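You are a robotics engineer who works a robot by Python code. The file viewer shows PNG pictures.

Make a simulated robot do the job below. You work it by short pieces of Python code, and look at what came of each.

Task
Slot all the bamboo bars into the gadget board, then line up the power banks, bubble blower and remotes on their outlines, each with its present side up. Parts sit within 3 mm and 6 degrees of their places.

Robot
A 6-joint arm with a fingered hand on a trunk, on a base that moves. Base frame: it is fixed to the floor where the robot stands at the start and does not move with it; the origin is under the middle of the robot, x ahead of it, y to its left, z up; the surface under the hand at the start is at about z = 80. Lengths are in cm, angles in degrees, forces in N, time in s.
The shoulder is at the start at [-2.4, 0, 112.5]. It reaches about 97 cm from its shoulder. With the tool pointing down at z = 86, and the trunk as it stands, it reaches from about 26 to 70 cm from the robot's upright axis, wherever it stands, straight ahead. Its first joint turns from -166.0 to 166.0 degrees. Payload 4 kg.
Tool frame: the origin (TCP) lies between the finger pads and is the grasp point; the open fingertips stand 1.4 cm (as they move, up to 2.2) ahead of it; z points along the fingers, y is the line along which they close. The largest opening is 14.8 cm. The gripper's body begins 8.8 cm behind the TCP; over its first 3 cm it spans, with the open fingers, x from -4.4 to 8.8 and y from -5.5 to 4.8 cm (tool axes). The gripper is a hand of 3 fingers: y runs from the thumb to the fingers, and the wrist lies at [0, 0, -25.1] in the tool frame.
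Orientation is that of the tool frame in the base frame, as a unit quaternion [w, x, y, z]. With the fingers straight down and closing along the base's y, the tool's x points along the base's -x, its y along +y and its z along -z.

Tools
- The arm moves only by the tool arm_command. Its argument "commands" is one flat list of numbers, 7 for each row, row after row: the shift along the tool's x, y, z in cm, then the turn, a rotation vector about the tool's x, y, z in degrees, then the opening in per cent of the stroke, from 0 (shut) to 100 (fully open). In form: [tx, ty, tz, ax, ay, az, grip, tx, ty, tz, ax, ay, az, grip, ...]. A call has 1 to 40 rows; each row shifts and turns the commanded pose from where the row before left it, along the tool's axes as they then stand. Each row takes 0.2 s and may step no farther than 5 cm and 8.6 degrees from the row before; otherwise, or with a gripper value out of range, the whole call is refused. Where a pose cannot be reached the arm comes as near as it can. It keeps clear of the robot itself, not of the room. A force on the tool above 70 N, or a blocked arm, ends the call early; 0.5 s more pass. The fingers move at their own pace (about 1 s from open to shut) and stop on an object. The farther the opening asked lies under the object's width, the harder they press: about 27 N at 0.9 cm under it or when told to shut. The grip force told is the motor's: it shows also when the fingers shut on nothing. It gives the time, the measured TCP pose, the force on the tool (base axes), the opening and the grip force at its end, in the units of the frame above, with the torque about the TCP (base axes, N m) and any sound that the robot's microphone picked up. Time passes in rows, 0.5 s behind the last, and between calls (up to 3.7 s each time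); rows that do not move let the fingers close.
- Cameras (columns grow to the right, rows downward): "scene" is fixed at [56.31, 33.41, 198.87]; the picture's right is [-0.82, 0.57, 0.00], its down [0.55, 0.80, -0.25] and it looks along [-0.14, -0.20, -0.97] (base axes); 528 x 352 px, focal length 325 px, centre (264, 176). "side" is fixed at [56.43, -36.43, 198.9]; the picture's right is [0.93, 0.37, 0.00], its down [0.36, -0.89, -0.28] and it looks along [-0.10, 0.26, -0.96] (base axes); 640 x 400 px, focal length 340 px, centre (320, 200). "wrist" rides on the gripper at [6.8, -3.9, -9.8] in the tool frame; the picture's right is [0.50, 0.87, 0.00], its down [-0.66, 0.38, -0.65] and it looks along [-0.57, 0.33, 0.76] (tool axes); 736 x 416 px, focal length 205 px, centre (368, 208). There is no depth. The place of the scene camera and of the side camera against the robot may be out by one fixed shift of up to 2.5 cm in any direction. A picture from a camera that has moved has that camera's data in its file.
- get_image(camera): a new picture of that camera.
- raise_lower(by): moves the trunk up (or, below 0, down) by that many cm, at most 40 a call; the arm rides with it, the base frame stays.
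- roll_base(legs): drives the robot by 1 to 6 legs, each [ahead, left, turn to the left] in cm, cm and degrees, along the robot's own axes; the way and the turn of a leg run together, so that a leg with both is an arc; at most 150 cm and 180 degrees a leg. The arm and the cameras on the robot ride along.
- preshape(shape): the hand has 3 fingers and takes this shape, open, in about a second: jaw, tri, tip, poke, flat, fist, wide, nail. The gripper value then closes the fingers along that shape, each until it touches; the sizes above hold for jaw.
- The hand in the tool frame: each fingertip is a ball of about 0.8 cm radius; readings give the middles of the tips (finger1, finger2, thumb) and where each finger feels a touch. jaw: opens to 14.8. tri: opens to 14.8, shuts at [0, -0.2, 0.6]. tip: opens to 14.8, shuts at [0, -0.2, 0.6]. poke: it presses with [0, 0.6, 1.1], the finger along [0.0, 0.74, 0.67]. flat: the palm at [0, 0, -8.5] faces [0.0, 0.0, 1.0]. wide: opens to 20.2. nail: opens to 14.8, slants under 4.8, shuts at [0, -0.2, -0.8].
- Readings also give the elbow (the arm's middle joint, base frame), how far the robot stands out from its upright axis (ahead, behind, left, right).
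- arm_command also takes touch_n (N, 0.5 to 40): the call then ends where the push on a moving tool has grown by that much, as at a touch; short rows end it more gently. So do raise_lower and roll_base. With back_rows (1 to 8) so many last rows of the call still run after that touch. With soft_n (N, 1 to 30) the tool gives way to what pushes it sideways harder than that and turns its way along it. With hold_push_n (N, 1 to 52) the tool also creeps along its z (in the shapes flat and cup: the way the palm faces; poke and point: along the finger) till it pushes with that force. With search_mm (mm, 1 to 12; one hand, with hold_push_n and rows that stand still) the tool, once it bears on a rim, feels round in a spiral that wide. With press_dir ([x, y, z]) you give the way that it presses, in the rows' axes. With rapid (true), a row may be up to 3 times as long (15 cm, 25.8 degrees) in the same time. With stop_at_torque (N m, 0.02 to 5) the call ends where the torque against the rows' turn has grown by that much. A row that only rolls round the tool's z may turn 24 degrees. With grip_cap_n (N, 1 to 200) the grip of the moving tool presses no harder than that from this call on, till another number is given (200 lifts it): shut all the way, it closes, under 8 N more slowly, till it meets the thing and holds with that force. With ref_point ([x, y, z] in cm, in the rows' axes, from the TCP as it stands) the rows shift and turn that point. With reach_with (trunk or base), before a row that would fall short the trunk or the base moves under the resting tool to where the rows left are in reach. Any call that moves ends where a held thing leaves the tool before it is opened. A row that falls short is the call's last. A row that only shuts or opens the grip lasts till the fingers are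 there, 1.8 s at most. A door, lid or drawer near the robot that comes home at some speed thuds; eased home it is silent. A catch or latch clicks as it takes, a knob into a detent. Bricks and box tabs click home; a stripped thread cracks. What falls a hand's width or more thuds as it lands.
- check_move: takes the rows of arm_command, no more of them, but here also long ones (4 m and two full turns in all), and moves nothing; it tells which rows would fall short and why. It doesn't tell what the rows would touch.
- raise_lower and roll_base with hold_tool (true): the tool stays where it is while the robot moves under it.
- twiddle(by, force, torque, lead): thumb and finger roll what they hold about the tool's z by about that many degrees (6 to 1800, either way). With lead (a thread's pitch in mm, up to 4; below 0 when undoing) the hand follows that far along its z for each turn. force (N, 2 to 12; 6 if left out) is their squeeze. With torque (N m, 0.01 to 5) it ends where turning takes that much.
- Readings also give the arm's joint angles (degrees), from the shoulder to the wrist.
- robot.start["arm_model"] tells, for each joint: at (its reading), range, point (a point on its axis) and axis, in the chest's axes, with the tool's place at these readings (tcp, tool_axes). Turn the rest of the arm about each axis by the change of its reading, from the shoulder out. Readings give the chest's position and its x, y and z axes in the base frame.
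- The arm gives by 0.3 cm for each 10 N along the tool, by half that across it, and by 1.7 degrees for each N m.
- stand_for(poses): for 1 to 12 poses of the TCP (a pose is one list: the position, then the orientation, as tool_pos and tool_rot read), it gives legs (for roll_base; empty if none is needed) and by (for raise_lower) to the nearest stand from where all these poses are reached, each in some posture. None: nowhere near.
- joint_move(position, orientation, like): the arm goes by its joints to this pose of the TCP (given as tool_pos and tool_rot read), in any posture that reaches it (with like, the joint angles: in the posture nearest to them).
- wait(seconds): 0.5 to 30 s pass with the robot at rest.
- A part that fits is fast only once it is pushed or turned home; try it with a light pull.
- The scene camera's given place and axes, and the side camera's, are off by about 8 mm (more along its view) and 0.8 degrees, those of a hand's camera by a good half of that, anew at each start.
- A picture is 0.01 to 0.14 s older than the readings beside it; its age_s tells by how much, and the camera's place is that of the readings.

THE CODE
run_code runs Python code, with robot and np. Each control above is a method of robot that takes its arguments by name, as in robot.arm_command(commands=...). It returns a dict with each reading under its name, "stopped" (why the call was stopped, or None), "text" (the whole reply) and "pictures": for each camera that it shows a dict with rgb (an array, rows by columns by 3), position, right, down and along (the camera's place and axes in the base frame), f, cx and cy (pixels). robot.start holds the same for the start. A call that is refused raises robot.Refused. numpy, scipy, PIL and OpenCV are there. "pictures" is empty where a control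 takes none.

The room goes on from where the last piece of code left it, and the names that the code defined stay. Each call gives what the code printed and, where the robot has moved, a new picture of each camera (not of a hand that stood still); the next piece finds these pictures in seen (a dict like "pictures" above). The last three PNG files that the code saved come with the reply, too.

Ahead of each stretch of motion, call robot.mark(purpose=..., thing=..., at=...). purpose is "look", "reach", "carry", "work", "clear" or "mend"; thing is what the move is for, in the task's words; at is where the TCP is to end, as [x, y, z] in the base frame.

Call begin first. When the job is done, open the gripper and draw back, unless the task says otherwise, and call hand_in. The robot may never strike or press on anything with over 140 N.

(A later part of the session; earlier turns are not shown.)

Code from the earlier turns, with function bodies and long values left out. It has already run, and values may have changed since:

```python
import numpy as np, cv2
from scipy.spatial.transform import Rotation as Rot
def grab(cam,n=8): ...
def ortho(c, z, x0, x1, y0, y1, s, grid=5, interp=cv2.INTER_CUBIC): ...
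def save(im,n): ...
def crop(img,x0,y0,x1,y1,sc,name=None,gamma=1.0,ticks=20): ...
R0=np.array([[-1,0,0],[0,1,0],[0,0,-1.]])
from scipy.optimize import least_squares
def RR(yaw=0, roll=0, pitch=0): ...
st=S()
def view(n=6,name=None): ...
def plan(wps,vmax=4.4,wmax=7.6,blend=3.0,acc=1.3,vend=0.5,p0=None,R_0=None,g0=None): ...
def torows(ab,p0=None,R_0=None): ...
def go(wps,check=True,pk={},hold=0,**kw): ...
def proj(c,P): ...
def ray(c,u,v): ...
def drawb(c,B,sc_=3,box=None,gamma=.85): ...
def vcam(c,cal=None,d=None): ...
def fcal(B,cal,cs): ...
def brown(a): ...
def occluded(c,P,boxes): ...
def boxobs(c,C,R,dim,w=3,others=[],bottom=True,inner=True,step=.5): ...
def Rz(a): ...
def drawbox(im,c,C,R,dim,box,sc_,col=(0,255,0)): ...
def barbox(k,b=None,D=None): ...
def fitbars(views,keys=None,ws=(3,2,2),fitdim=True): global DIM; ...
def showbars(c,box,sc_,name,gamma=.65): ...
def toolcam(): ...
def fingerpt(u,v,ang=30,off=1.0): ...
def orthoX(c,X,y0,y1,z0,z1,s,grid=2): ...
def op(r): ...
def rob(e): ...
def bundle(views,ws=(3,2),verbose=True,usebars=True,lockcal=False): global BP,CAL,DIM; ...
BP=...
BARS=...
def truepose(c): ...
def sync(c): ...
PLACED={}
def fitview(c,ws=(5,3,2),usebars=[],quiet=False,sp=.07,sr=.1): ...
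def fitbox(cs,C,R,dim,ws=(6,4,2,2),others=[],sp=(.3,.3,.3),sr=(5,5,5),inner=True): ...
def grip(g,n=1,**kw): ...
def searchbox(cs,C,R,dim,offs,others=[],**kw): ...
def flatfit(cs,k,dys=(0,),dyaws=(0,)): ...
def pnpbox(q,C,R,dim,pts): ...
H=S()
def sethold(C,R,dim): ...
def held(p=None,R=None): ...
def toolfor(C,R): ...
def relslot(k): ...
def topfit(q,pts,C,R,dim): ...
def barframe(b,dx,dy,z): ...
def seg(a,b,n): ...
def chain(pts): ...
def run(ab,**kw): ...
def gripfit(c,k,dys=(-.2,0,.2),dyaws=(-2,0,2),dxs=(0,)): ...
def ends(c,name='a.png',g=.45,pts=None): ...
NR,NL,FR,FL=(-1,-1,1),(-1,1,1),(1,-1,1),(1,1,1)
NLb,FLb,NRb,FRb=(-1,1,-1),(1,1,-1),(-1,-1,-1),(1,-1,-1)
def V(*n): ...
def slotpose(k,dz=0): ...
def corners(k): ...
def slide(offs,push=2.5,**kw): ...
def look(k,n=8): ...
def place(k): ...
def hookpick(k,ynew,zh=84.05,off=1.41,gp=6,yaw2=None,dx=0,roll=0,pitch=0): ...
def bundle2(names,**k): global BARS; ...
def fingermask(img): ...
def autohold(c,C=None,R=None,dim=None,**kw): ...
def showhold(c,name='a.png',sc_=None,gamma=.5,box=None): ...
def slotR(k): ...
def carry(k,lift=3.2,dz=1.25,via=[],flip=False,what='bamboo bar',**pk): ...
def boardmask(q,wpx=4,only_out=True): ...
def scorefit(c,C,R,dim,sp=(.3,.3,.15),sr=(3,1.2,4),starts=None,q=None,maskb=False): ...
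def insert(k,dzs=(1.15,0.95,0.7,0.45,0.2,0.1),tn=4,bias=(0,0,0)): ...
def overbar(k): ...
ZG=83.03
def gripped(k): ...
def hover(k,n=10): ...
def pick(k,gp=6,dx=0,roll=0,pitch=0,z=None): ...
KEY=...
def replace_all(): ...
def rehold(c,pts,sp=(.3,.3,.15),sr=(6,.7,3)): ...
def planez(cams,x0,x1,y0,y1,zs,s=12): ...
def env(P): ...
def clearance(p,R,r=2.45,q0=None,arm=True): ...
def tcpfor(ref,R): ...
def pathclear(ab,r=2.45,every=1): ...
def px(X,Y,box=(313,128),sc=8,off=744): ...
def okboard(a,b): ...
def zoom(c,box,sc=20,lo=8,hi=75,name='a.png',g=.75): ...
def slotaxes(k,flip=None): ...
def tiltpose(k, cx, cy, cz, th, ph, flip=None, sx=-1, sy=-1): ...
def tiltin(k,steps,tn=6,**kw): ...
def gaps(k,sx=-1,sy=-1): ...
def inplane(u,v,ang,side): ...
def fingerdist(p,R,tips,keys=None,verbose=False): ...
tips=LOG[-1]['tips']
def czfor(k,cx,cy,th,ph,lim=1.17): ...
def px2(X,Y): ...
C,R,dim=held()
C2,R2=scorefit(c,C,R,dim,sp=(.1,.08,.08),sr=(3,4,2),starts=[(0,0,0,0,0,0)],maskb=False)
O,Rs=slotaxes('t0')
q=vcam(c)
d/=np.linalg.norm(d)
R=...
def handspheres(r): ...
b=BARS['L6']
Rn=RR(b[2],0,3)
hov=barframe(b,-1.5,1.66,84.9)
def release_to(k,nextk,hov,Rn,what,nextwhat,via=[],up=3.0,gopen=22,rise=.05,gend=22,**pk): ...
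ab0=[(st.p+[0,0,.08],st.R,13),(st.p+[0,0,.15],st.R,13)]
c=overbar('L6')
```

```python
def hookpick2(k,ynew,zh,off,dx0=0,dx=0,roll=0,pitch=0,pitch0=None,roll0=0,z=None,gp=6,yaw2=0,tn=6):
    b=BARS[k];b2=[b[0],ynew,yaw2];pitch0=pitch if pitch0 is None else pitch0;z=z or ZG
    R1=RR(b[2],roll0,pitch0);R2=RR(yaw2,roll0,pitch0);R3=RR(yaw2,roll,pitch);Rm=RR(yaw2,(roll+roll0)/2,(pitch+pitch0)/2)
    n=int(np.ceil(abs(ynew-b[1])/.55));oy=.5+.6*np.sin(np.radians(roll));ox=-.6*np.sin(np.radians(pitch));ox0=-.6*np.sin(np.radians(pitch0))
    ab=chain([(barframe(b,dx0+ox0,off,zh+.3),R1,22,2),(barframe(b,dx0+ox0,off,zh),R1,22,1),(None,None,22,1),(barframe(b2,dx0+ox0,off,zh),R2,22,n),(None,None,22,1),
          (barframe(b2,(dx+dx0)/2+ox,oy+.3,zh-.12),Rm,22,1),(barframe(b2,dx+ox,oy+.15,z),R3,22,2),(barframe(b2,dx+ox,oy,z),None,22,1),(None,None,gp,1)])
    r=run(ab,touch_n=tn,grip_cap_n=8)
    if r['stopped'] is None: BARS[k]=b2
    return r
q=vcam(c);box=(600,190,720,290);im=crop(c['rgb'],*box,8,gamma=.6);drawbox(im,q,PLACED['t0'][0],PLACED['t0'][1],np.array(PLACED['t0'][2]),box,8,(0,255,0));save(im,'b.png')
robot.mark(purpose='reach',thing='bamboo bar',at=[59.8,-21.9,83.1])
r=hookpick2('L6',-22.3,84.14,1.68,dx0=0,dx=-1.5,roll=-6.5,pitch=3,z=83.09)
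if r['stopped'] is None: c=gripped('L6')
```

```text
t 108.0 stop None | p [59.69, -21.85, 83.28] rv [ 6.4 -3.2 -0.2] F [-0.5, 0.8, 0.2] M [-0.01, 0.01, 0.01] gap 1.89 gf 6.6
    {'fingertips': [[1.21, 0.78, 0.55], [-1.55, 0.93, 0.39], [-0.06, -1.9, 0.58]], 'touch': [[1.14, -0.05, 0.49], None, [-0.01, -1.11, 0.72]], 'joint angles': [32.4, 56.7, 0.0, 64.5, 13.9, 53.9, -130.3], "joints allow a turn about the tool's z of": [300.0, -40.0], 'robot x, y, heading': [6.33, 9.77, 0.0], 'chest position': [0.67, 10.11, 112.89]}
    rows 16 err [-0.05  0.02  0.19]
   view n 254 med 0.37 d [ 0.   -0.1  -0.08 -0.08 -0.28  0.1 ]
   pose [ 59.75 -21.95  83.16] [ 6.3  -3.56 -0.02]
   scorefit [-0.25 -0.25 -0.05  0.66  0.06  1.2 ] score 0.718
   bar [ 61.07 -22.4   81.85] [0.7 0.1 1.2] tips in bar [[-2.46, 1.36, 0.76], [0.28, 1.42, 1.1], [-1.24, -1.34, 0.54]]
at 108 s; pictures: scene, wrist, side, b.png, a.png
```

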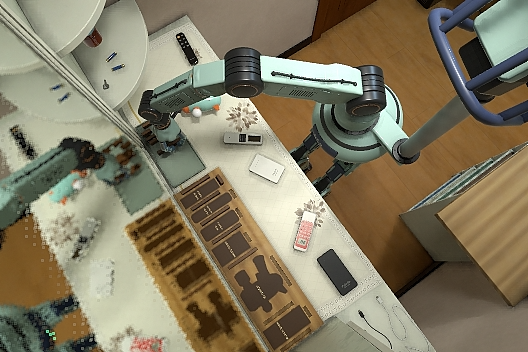

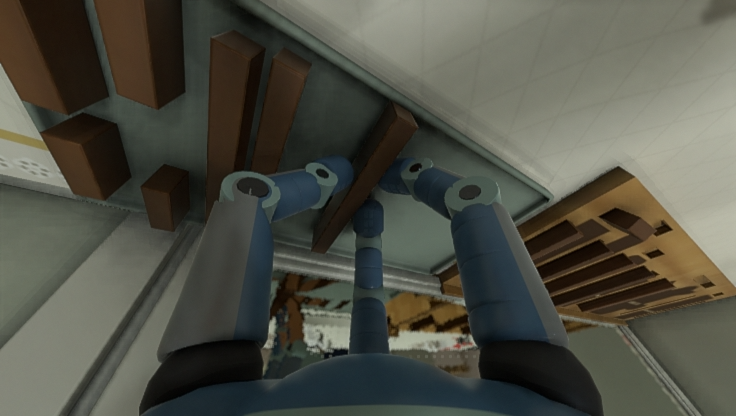

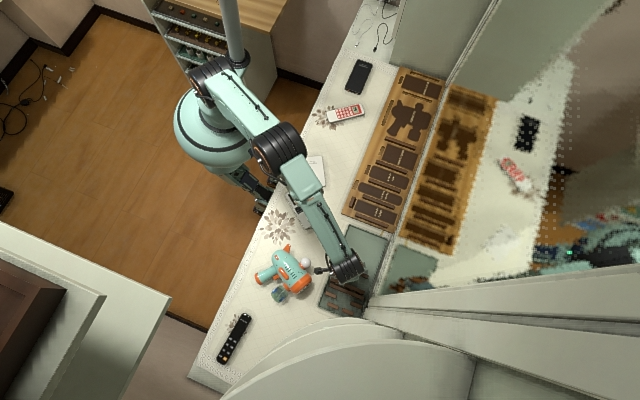

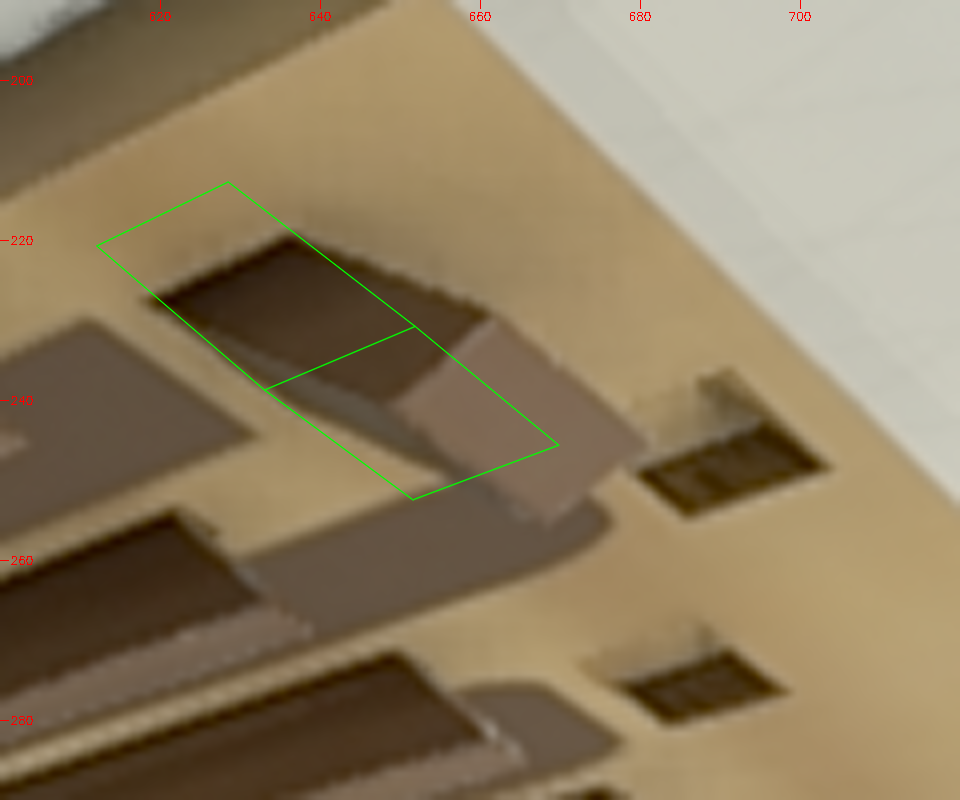

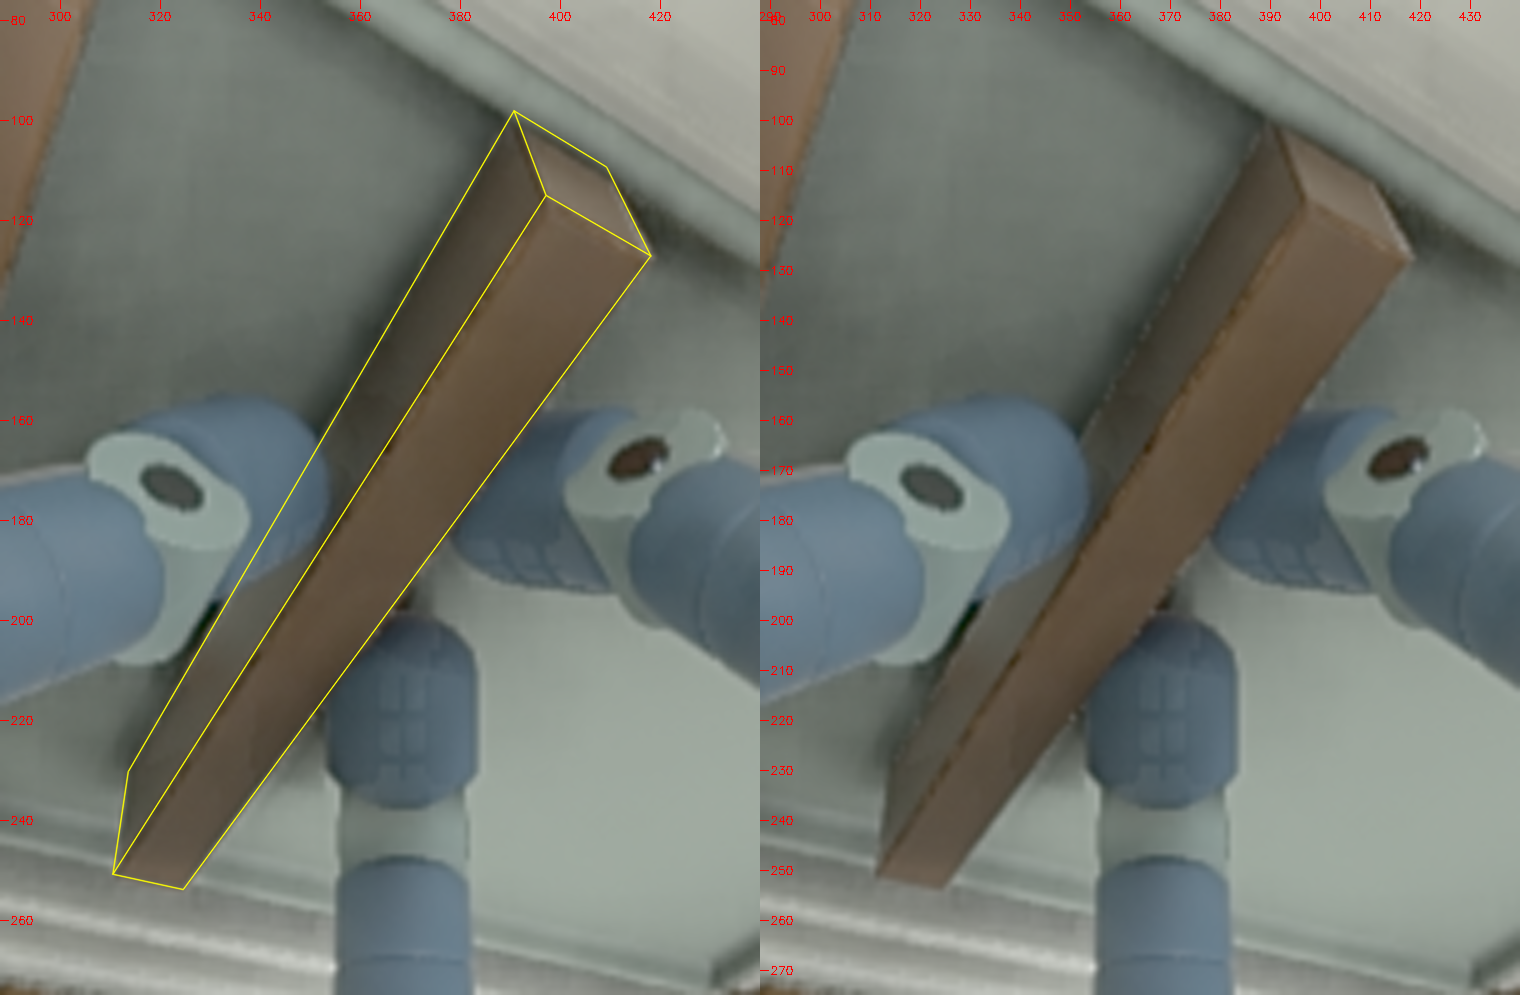

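```python
del BARS['L6']
v=V('overL6')[0];q=vcam(v)
def fitbox(obs,C,R,dim,sp=(1,1,1),sr=(30,10,10)):
    dim=np.array(dim)
    def pose(x): return C+R@x[:3],R@Rot.from_rotvec(x[3:],degrees=True).as_matrix()
    def f(x):
        C2,R2=pose(x);return np.r_[np.concatenate([(proj(q,C2+R2@(np.array(u)*dim/2))-p)/.5 for q,u,p in obs]),x/np.r_[sp,sr]]
    r=least_squares(f,np.zeros(6));print('   fit',r.x.round(2),(r.fun[:-6]*.5).round(1));return pose(r.x)
P=lambda X,Y:(600+X/8,190+Y/8)
C,R,dm=PLACED['t0']   # box x = +y base, box y = -x base
obs=[(q,(-1,1,1),P(492,316)),(q,(-1,-1,1),P(388,405)),(q,(1,1,1),P(648,443)),(q,(1,-1,1),P(545,523))]
C1,R1=fitbox(obs,C,R,dm,sp=(.08,.6,.5),sr=(30,5,2))
print(C1.round(2),[(C1+R1@(np.array(u)*[1.9,.6,1.])).round(2).tolist() for u in [(-1,1,-1),(-1,-1,-1),(1,1,-1),(1,-1,-1),(-1,1,1),(-1,-1,1)]])
ims=[]
for v_,box in((v,(600,190,720,290)),(c,(580,180,700,280))):
    im=crop(v_['rgb'],*box,6,gamma=.6);drawbox(im,vcam(v_),C1,R1,np.array(dm),box,6,(0,255,0));ims.append(im)
save(np.hstack(ims),'a.png')
```

```text
fit [ 2.000e-02  1.500e-01  4.700e-01 -2.055e+01 -1.330e+00  2.800e-01] [ 0.2 -0.4 -0.2  0.3  0.  -0.3 -0.1  0.4]
[53.16 -0.19 82.42] [[52.97, -2.07, 81.23], [54.09, -2.07, 81.65], [52.94, 1.73, 81.31], [54.06, 1.73, 81.73], [52.27, -2.12, 83.1], [53.39, -2.12, 83.52]]
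at 108 s; pictures: a.png
```

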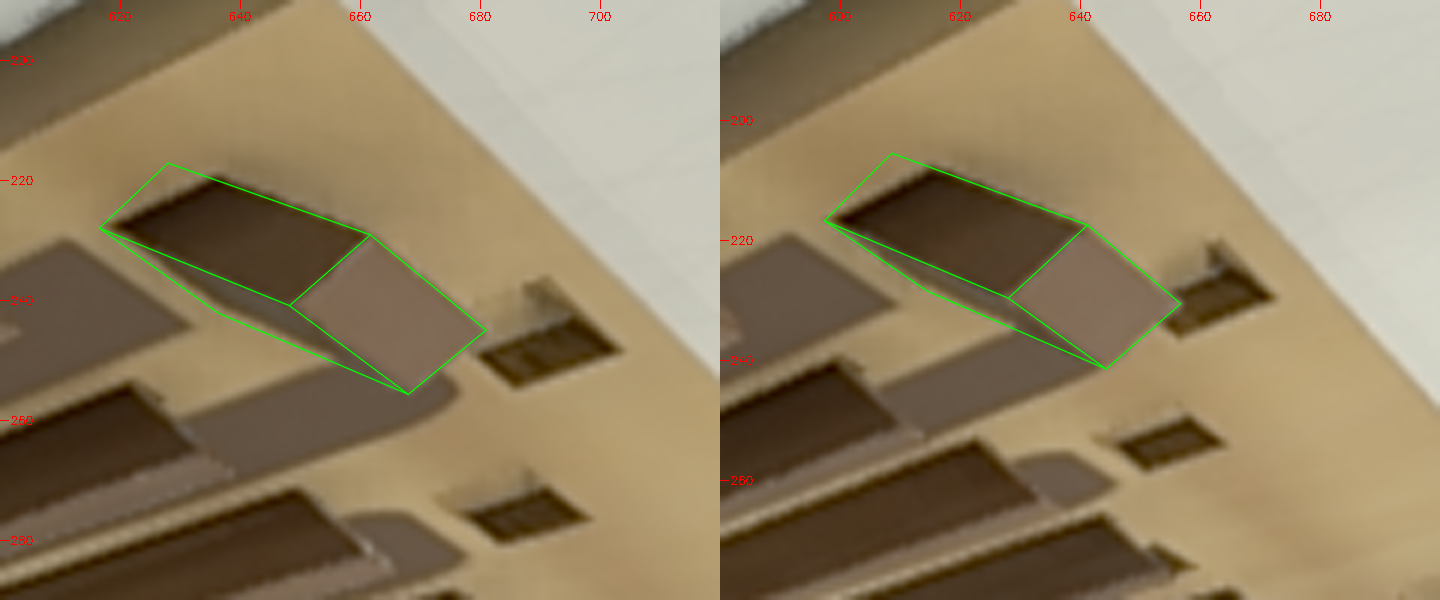

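```python
S1POSE=(C1,R1);PLACED['t0']=(C1,R1,dm)
robot.mark(purpose='carry',thing='bamboo bar',at=[60.0,60.2,83.5])
r=go([(st.p+[0.25,0,1.2],None,None),(st.p+[0.3,0.8,3.2],None,None)],pk=dict(blend=1.0))
c=view(8,'liftL6');fitview(c,usebars=['L7','L8','S2','S4'],sp=.1);sync(c);autohold(c);showhold(c)
```

```text
t 109.1 stop None | p [60.1, -21.15, 86.33] rv [ 6.4 -3.2 -0.2] F [-0.8, -0.9, -0.9] M [0.04, -0.03, 0.02] gap 1.38 gf 8.6
    {'fingertips': [[0.64, 0.54, 0.29], [-0.71, 0.55, 0.36], [0.04, -1.66, 0.52]], 'touch': [[0.65, 0.11, 0.49], [-0.57, 0.07, 0.51], [0.03, -1.03, 0.59]], 'joint angles': [31.8, 53.3, 0.0, 65.6, 13.5, 56.0, -129.1], "joints allow a turn about the tool's z of": [300.0, -40.0], 'robot x, y, heading': [6.33, 9.77, 0.0], 'chest position': [0.67, 10.11, 112.89]}
    rows 3 err [ 0.05 -0.   -0.03] [ 0.12  0.36 -0.18]
   view n 286 med 0.35 d [-0.02 -0.09 -0.05 -0.06 -0.21  0.21]
   pose [ 60.06 -21.2   86.32] [ 6.32 -3.45  0.01]
   scorefit [ 0.05  0.11  0.02 10.19  0.22 -0.66] score 0.668
   bar [ 61.42 -21.54  85.02] [10.9  0.5  0.6] tips in bar [[-1.98, 1.11, 0.81], [-0.63, 1.11, 0.84], [-1.38, -1.1, 0.8]]
at 109 s; pictures: scene, wrist, side, a.png
```

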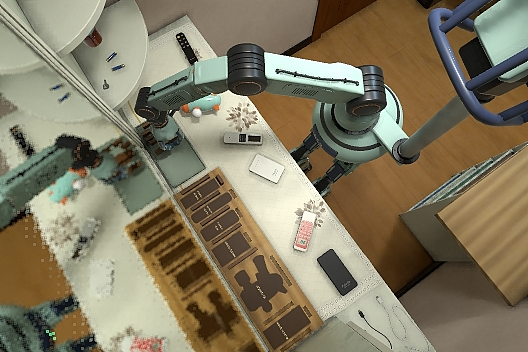

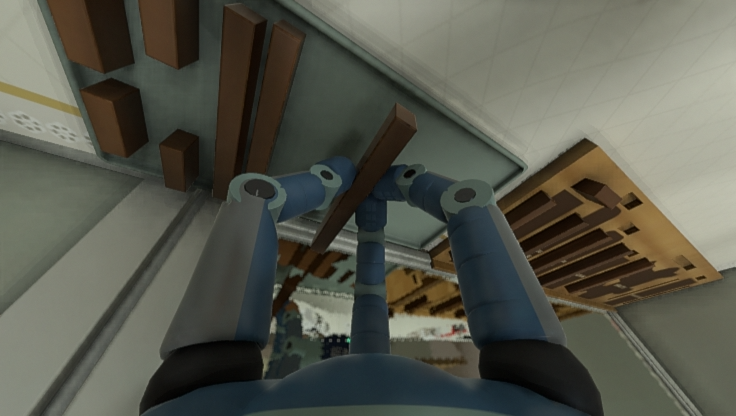

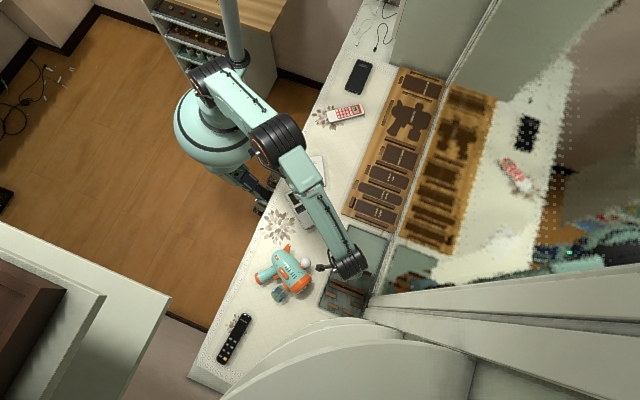

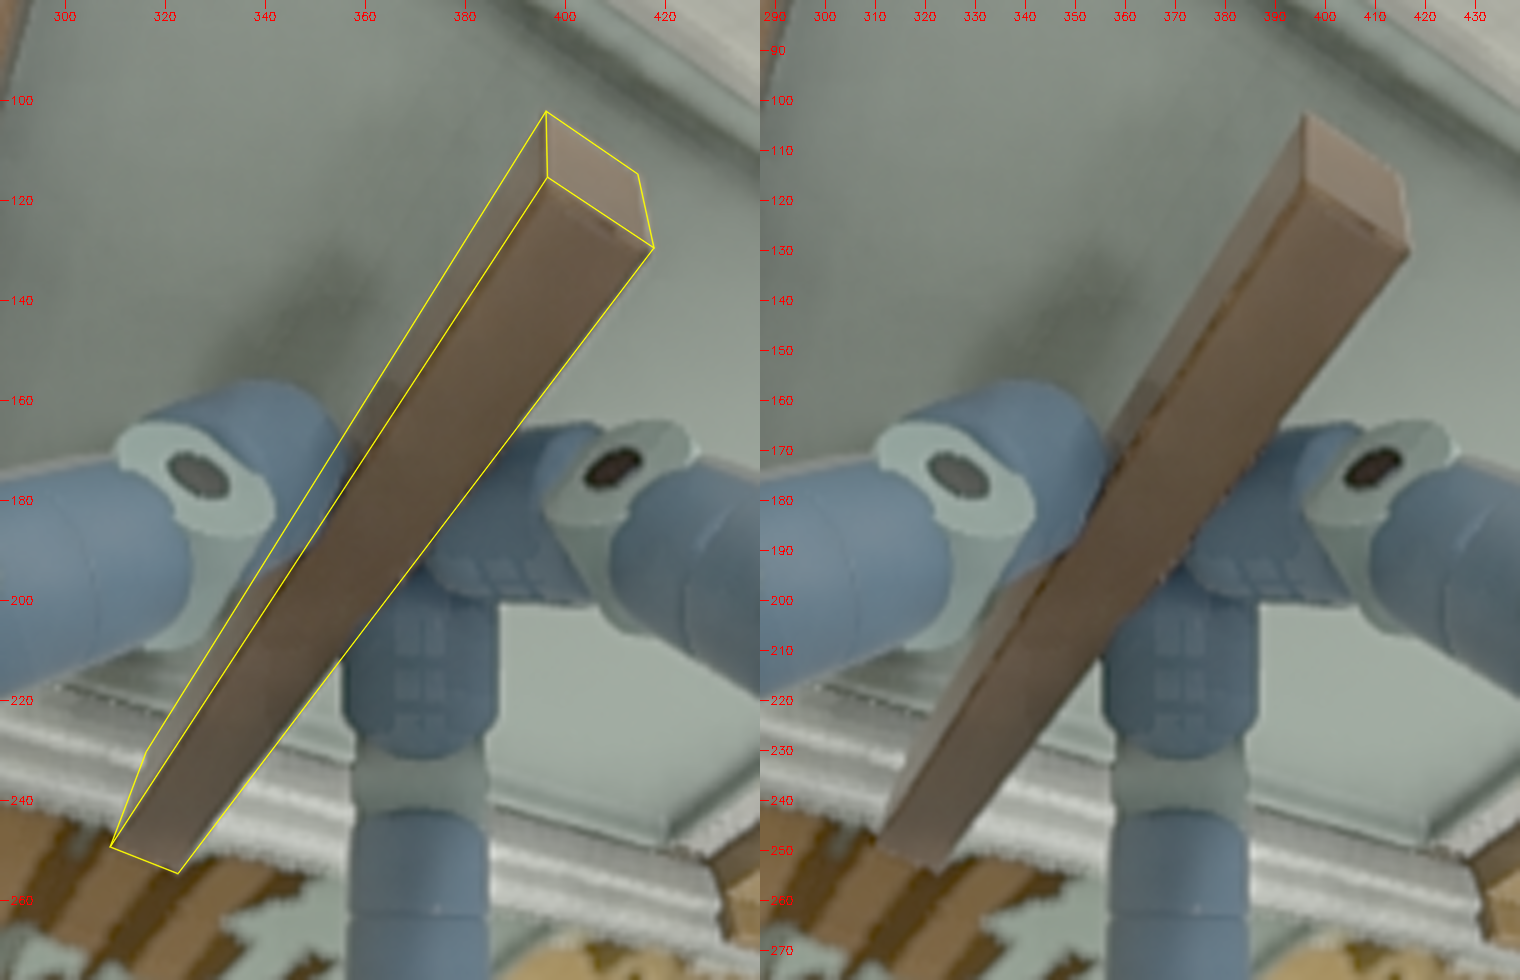

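```python
tips=c['tips']
def knuckles(p,R,rp=.86,rt=1.66):
    out={}
    for nm,a,r_ in(('f1',30,rp),('f2',150,rp)):
        e=np.array([np.cos(np.radians(a)),np.sin(np.radians(a)),0])
        dip=np.interp(r_,[.85,1.7,2.45],[2.75,2.95,3.7]);pip=np.interp(r_,[.85,1.7,2.45],[4.4,4.9,5.3])
        out[nm]=(round((p+R@(e*dip+[0,0,-.92]))[1]+1.12,2),round((p+R@(e*pip+[0,0,-3.65]))[1]+1.38,2))
    out['palm']=round((p+R@[0,4.8,-8.8])[1],2);return out
for be in(17,18.5,20,21.5):
    for cz in(.6,-.4):
        cy=.1 if cz>0 else .4*np.tan(np.radians(be))
        p,R=tiltpose('s6',.05,cy,cz,0,be,flip=False)
        print(be,cz,p.round(2),Rot.from_matrix(R@R0.T).as_rotvec(degrees=True).round(1),knuckles(p,R),[round((p+R@t)[2],2) for t in tips],clearance(p,R,1.0)[::2])
sd=grab('side',8);scn=grab('scene',8)
v=V('overs4')[0];save(ortho(vcam(v),BP['z'],48,72,48,66,40,grid=1),'a.png')
```

```text
17 0.6 [60.11 60.24 84.69] [12.4 -3.9 -0.8] {'f1': (np.float64(62.56), np.float64(63.07)), 'f2': (np.float64(62.46), np.float64(62.91)), 'palm': np.float64(63.04)} [np.float64(84.49), np.float64(84.51), np.float64(83.83)] ({'mirror': (6.0, 'hand'), 'cabinet': (-0.3, 'hand')}, np.float64(6.021034220351889e-14))
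17 -0.4 [60.11 60.26 83.69] [12.4 -3.9 -0.8] {'f1': (np.float64(62.58), np.float64(63.09)), 'f2': (np.float64(62.48), np.float64(62.93)), 'palm': np.float64(63.06)} [np.float64(83.49), np.float64(83.51), np.float64(82.83)] ({'mirror': (6.0, 'hand'), 'cabinet': (-0.3, 'hand')}, np.float64(3.3974854420855585e-14))
18.5 0.6 [60.11 60.18 84.71] [13.9 -3.9 -0.8] {'f1': (np.float64(62.46), np.float64(62.9)), 'f2': (np.float64(62.36), np.float64(62.73)), 'palm': np.float64(62.72)} [np.float64(84.51), np.float64(84.54), np.float64(83.8)] ({'mirror': (6.0, 'hand'), 'cabinet': (-0.1, 'hand')}, np.float64(1.5097648946158313e-10))
18.5 -0.4 [60.11 60.21 83.71] [13.9 -3.9 -0.8] {'f1': (np.float64(62.5), np.float64(62.94)), 'f2': (np.float64(62.39), np.float64(62.76)), 'palm': np.float64(62.75)} [np.float64(83.51), np.float64(83.54), np.float64(82.8)] ({'mirror': (6.0, 'hand'), 'cabinet': (-0.2, 'hand')}, np.float64(3.3497564595281524e-10))
20 0.6 [60.11 60.11 84.72] [15.4 -3.9 -0.9] {'f1': (np.float64(62.37), np.float64(62.74)), 'f2': (np.float64(62.26), np.float64(62.55)), 'palm': np.float64(62.4)} [np.float64(84.54), np.float64(84.56), np.float64(83.77)] ({'mirror': (6.0, 'hand'), 'cabinet': (0.0, 'hand')}, np.float64(1.1454639196637968e-12))
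20 -0.4 [60.11 60.16 83.72] [15.4 -3.9 -0.9] {'f1': (np.float64(62.42), np.float64(62.78)), 'f2': (np.float64(62.3), np.float64(62.6)), 'palm': np.float64(62.45)} [np.float64(83.54), np.float64(83.56), np.float64(82.77)] ({'mirror': (6.0, 'hand'), 'cabinet': (-0.0, 'hand')}, np.float64(2.7584138381497935e-12))
21.5 0.6 [60.11 60.05 84.73] [16.9 -3.9 -0.9] {'f1': (np.float64(62.28), np.float64(62.57)), 'f2': (np.float64(62.15), np.float64(62.37)), 'palm': np.float64(62.08)} [np.float64(84.57), np.float64(84.59), np.float64(83.74)] ({'mirror': (6.0, 'hand'), 'cabinet': (0.2, 'hand')}, np.float64(1.7608061927291582e-14))
21.5 -0.4 [60.11 60.1  83.73] [16.9 -3.9 -0.9] {'f1': (np.float64(62.33), np.float64(62.63)), 'f2': (np.float64(62.21), np.float64(62.43)), 'palm': np.float64(62.14)} [np.float64(83.57), np.float64(83.59), np.float64(82.74)] ({'mirror': (6.0, 'hand'), 'cabinet': (0.1, 'hand')}, np.float64(2.3674333271220616e-14))
at 109 s; pictures: a.png
```

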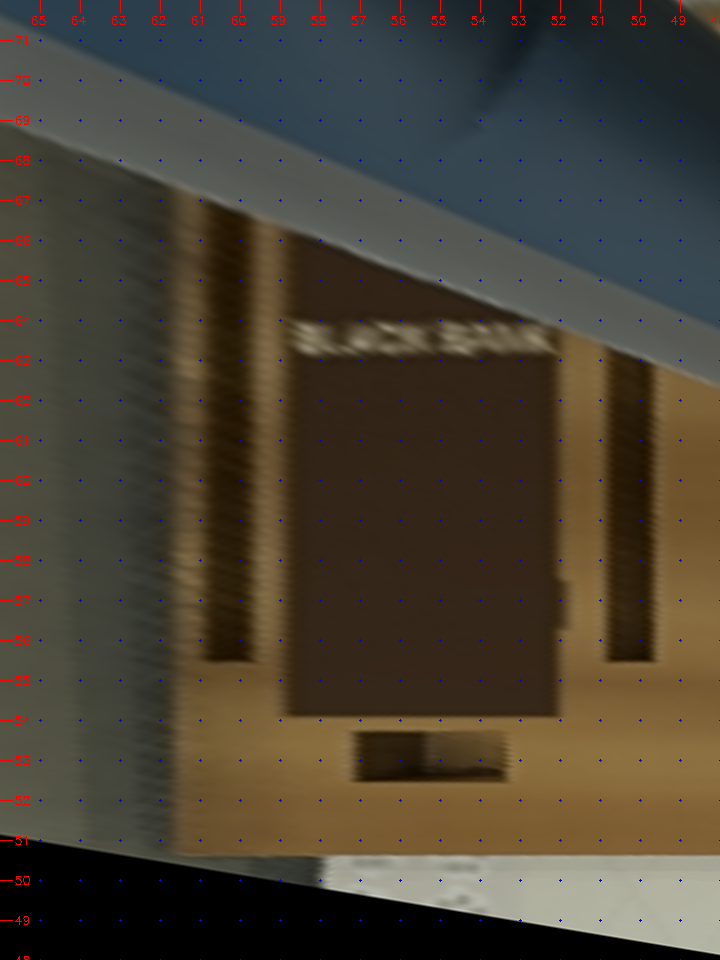

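```python
pt,Rt=tiltpose('s6',.10,.0,.65,0.5,21.5,flip=False)
wps=[([60.1,-15,86.7],None,None),([60.1,50,86.7],Rt,None),([pt[0],pt[1]-.5,86.3],Rt,None),(pt,Rt,None)]
print(pathclear(plan(wps,blend=2.0)))
robot.mark(purpose='carry',thing='bamboo bar',at=[60.1,60.2,83.7])
r=go(wps,pk=dict(blend=2.0),hold=1)
c=hover('s6');gaps('s6');print(knuckles(st.p,st.R))
```

```text
{'mirror': (5.8, 'hand', 2), 'cabinet': (0.2, 'hand', 21)}
t 114.1 stop None | p [60.59, 60.12, 85.07] rv [17.1 -3.9 -1.3] F [0.8, 1.3, -0.9] M [-0.01, -0.03, 0.01] gap 1.48 gf 8.5
    {'fingertips': [[0.67, 0.7, 0.32], [-0.62, 0.7, 0.26], [0.04, -1.66, 0.52]], 'touch': [[0.51, 0.28, 0.4], [-0.39, 0.29, 0.35], [-0.04, -1.11, 0.63]], 'joint angles': [-37.8, 66.3, 0.0, 43.1, 8.1, 51.3, -56.1], "joints allow a turn about the tool's z of": [220.0, -110.0], 'robot x, y, heading': [6.33, 9.77, 0.0], 'chest position': [0.66, 10.11, 112.89]}
    rows 23 err [0.45 0.19 0.26] [ 0.23  0.47 -0.14]
   view n 17 med 0.13 d [ 0.03 -0.24 -0.27 -0.01 -0.02  0.02]
   pose [60.55 59.89 84.78] [16.99 -3.99 -1.2 ]
   bar in slot axes [ 0.44 -0.52  1.59] [21.6 -0.1 -0.3]
   bottom corners in slot axes (z over board) [[-5.52, -0.66, 0.64], [-5.52, 0.42, 1.07], [6.41, -0.72, 0.66], [6.42, 0.37, 1.09]]
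   corners (x,y,z in slot; walls at 6.05, .65) [[-5.56, -0.68, 0.65], [-5.55, 0.44, 1.09], [6.44, -0.74, 0.66], [6.45, 0.38, 1.1]]
{'f1': (np.float64(62.13), np.float64(62.43)), 'f2': (np.float64(61.99), np.float64(62.2)), 'palm': np.float64(61.92)}
at 114 s; pictures: scene, wrist, side, a.png
```

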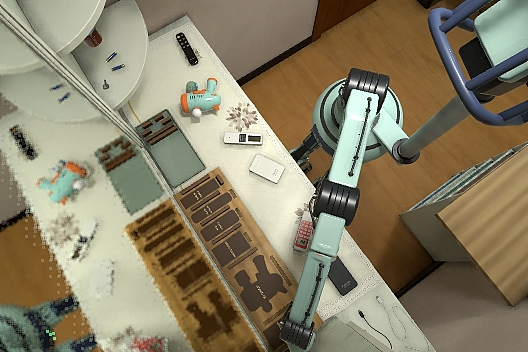

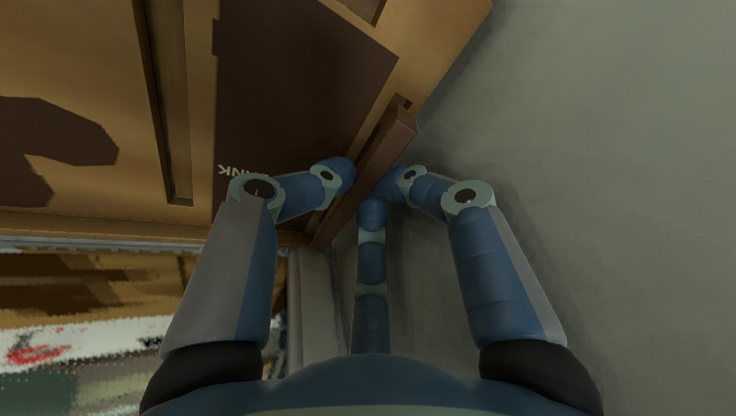

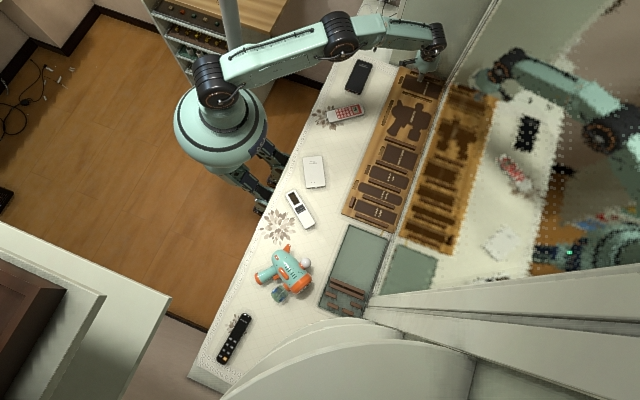

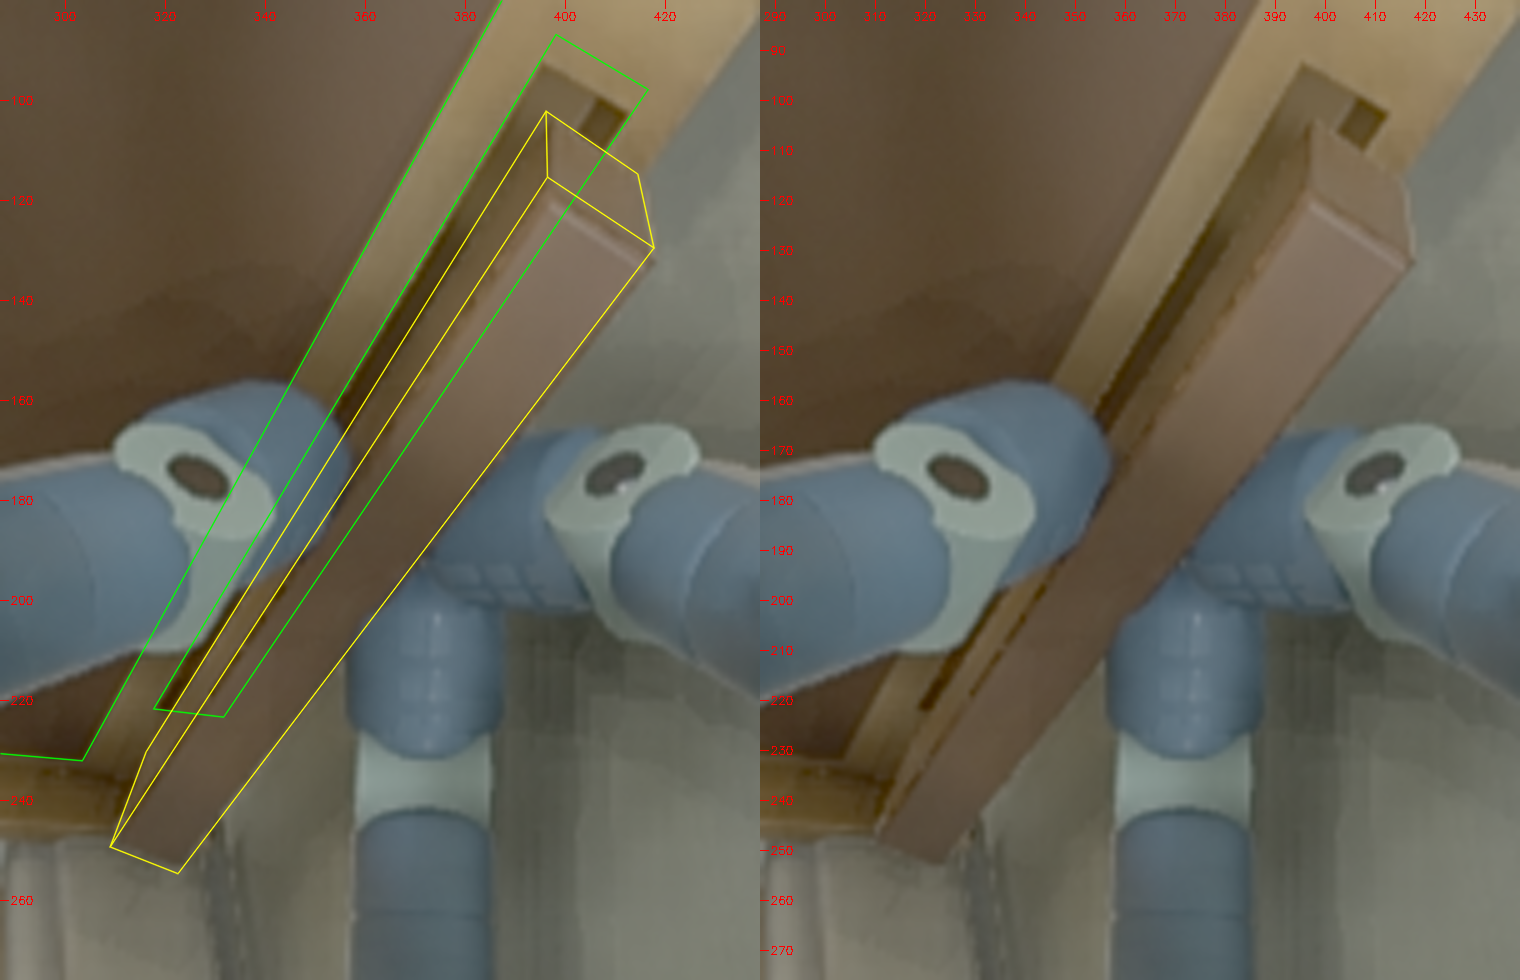

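```python
c=view(20,'overs6b');c['held']=[held()];fitview(c,ws=(10,7,4,3,2),sp=.25,sr=.25);sync(c)
save(drawb(vcam(c),BP,3,(0,0,500,270),.5),'b.png')
ends(c,'a.png')
```

```text
view n 70 med 0.38 d [-0.28 -0.26  0.17 -0.31 -0.03  0.07]
   pose [60.22 59.76 85.07] [16.63 -4.02 -1.1 ]
at 114 s; pictures: b.png, a.png
```

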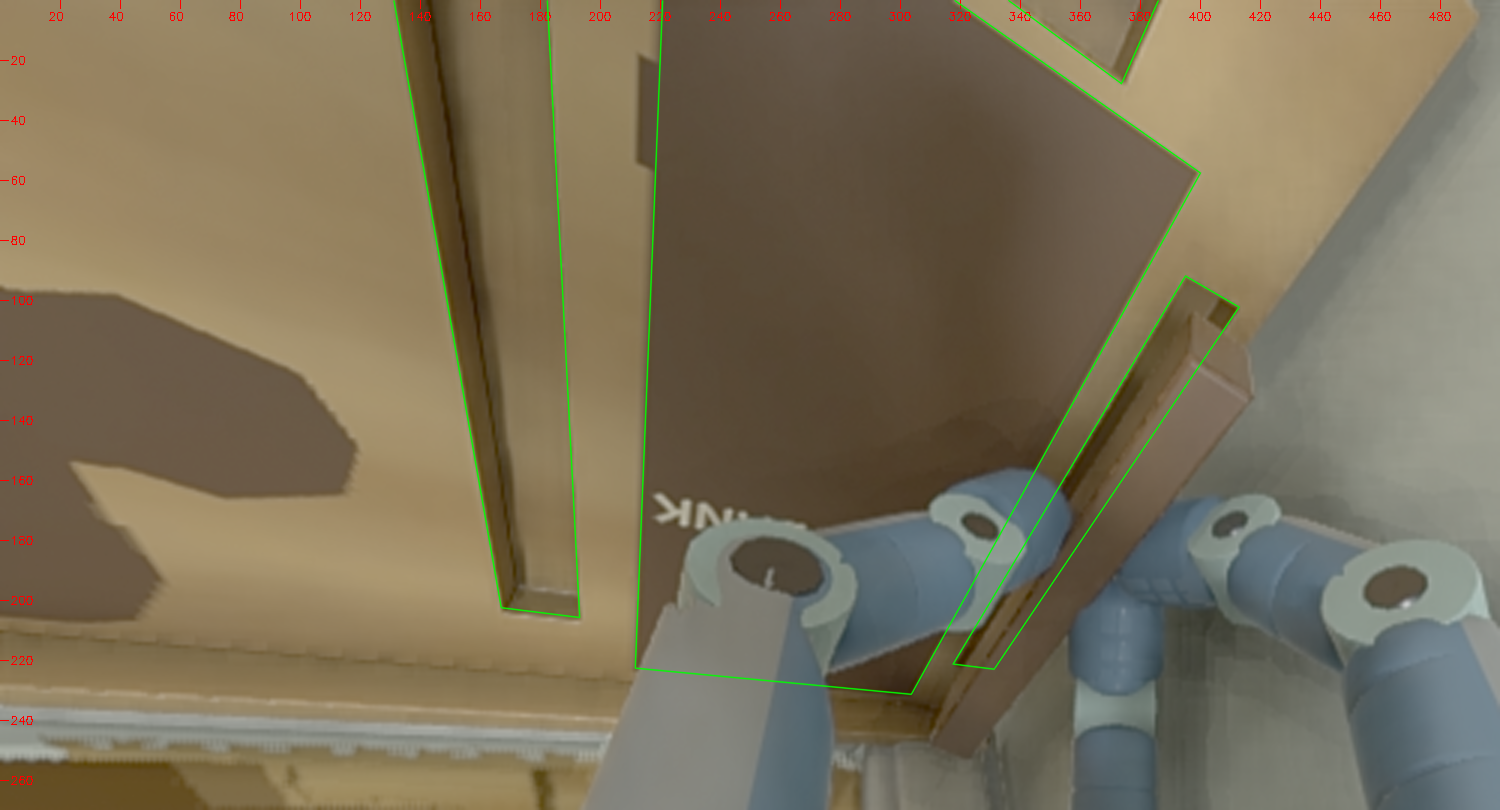

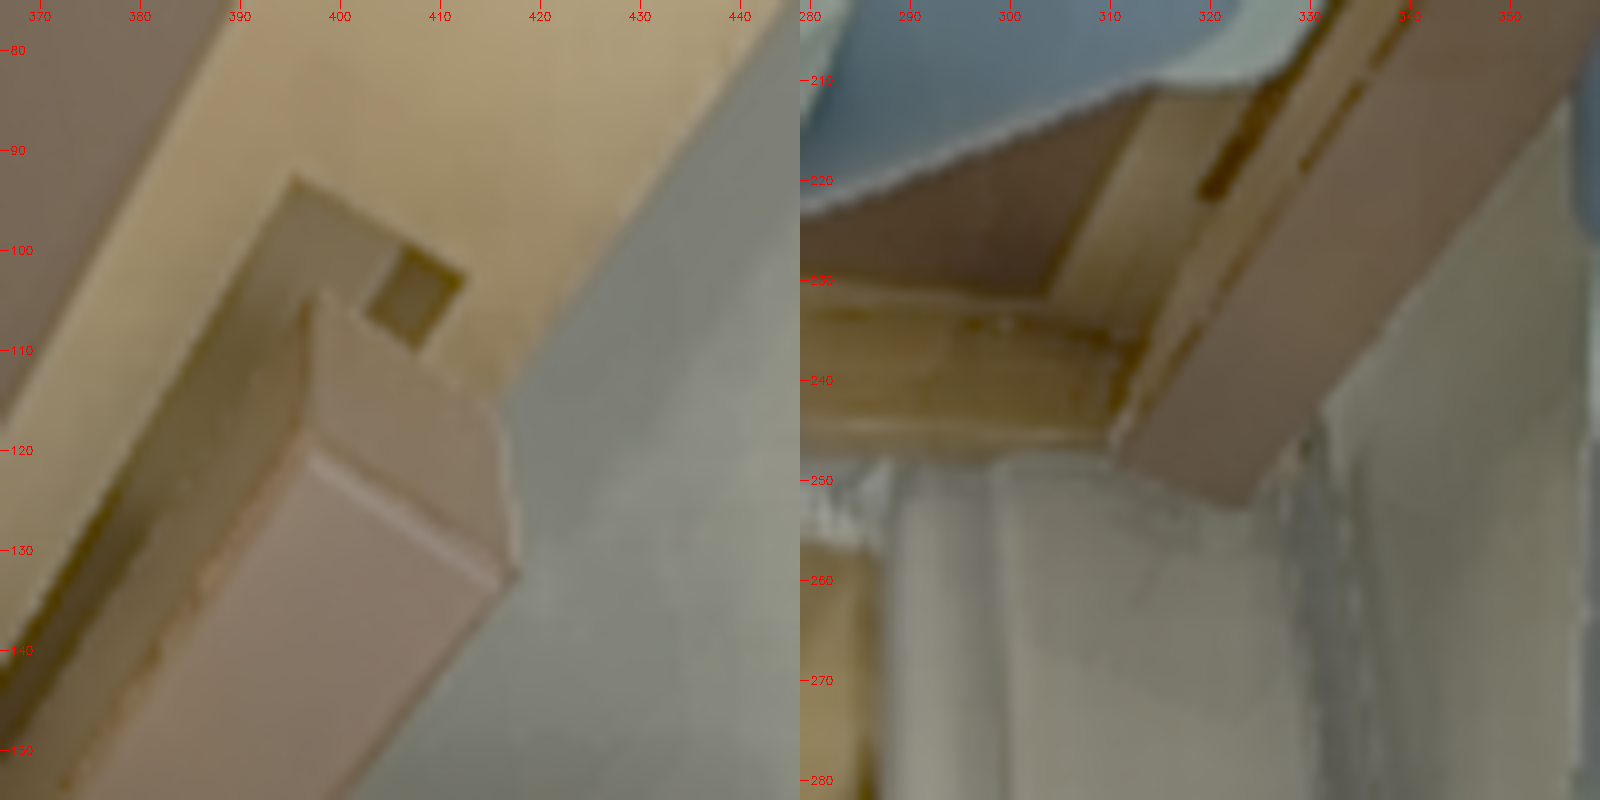

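```python
print(KEY)
rehold(c,[(NRb,(397.3,103.8)),(NR,(396.6,119.5)),(NL,(418.3,132.6)),(NLb,(416,115.6)),(FR,(309.3,248.0)),(FL,(323.7,253.4))],sp=(.15,.1,.08),sr=(4,3,2))
relslot('s6');gaps('s6');showhold(c)
```

```text
['start', 'afterbase', 'in1', 'overL1', 'overs0', 'afters0', 'overs1', 'overs1b', 'overL3', 'overL4', 'overL5', 'overs2', 'overs3', 'overs4']
   pnp [ 0.    0.03  0.04 -0.43  2.05 -0.07] res [-0.2 -0.3  0.2 -0.7  0.1  0.5 -0.3  0.6  0.6  0.  -0.4 -0.1] tips in bar [[-2.04, 1.23, 0.67], [-0.76, 1.23, 0.86], [-1.41, -1.14, 0.7]]
   bar in slot axes [ 0.11 -0.65  1.94] [20.8  1.9  0.1]
   corners (x,y,z in slot; walls at 6.05, .65) [[-5.92, -0.9, 1.19], [-5.92, 0.22, 1.62], [6.07, -0.8, 0.81], [6.08, 0.32, 1.24]]
at 114 s; pictures: a.png
```

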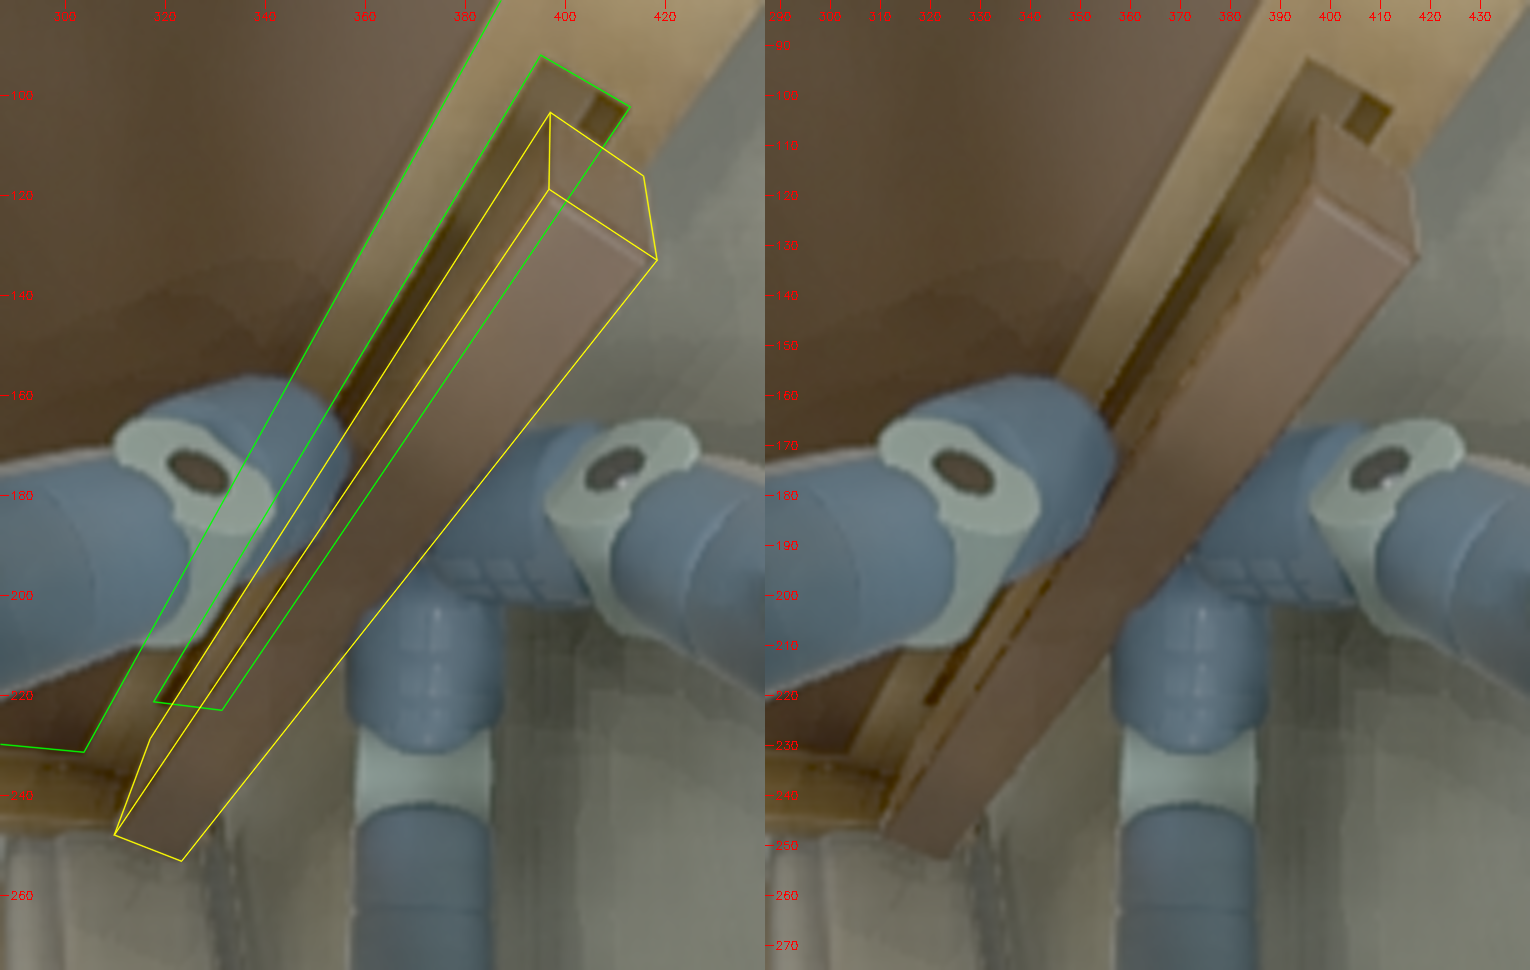

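```python
q=vcam(c)
for uv in((333,262),(335,280),(330,245)):
    d=ray(q,*uv);print([ (q['position']+d*(x-q['position'][0])/d[0]).round(2).tolist() for x in(70.4,71.1)])
H.R=H.R@Rot.from_euler('y',.35,degrees=True).as_matrix()
p,R=tiltpose('s6',.13,.13,-.17,.7,20.3);print(p.round(2),knuckles(p,R,.95))
def look(k,n=10,sp=.2,sr=.25):
    c=view(n,'in'+k);c['held']=[held()];fitview(c,ws=(8,5,3,2),sp=sp,sr=sr);sync(c);relslot(k);showhold(c)
    print('   tips z',[round(float((st.p+st.R@t)[2]),2) for t in c['tips']]);return c
def hover(k,n=12):
    c=view(n,'over'+k);c['held']=[held()];fitview(c,ws=(10,7,4,3,2),sp=.25,sr=.25);sync(c);relslot(k);gaps(k);showhold(c)
    return c
c=tiltin('s6',[(.13,.02,.55,0,20.6,1),(.13,.13,.2,.7,20.3,2),(.13,.13,-.17,.7,20.3,2)],tn=4);gaps('s6');print(knuckles(st.p,st.R,.95));ends(c,'b.png')
```

```text
[[70.4, 61.99, 84.13], [71.1, 62.32, 83.79]]
[[70.4, 61.95, 85.91], [71.1, 62.29, 85.64]]
[[70.4, 61.9, 82.26], [71.1, 62.23, 81.84]]
[60.11 60.11 83.9 ] {'f1': (np.float64(62.41), np.float64(62.79)), 'f2': (np.float64(62.2), np.float64(62.46)), 'palm': np.float64(62.29)}
t 115.4 stop None | p [60.34, 60.26, 83.8] rv [16.6 -6.7 -1.7] F [0.0, -1.0, 0.9] M [0.07, -0.01, 0.04] gap 1.47 gf 7.9
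    {'fingertips': [[0.67, 0.7, 0.32], [-0.62, 0.7, 0.26], [0.04, -1.66, 0.52]], 'touch': [[0.52, 0.27, 0.38], [-0.36, 0.31, 0.42], [-0.01, -1.05, 0.64]], 'joint angles': [-38.7, 65.5, 0.0, 47.0, 5.5, 45.9, -53.8], "joints allow a turn about the tool's z of": [220.0, -120.0], 'robot x, y, heading': [6.33, 9.77, 0.0], 'chest position': [0.66, 10.11, 112.89]}
    rows 5 err [ 0.23  0.15 -0.1 ]
   view n 67 med 0.38 d [-0.26 -0.34  0.15 -0.33 -0.1   0.05]
   pose [60.12 60.05 83.99] [16.25 -6.87 -1.54]
   bar in slot axes [ 0.07 -0.38  0.93] [20.4 -0.6 -0.2]
   tips z [83.81, 84.01, 83.03]
   corners (x,y,z in slot; walls at 6.05, .65) [[-5.92, -0.57, -0.07], [-5.92, 0.56, 0.35], [6.08, -0.62, 0.05], [6.08, 0.5, 0.47]]
{'f1': (np.float64(62.35), np.float64(62.73)), 'f2': (np.float64(62.14), np.float64(62.39)), 'palm': np.float64(62.22)}
at 115 s; pictures: scene, wrist, side, a.png, b.png
```

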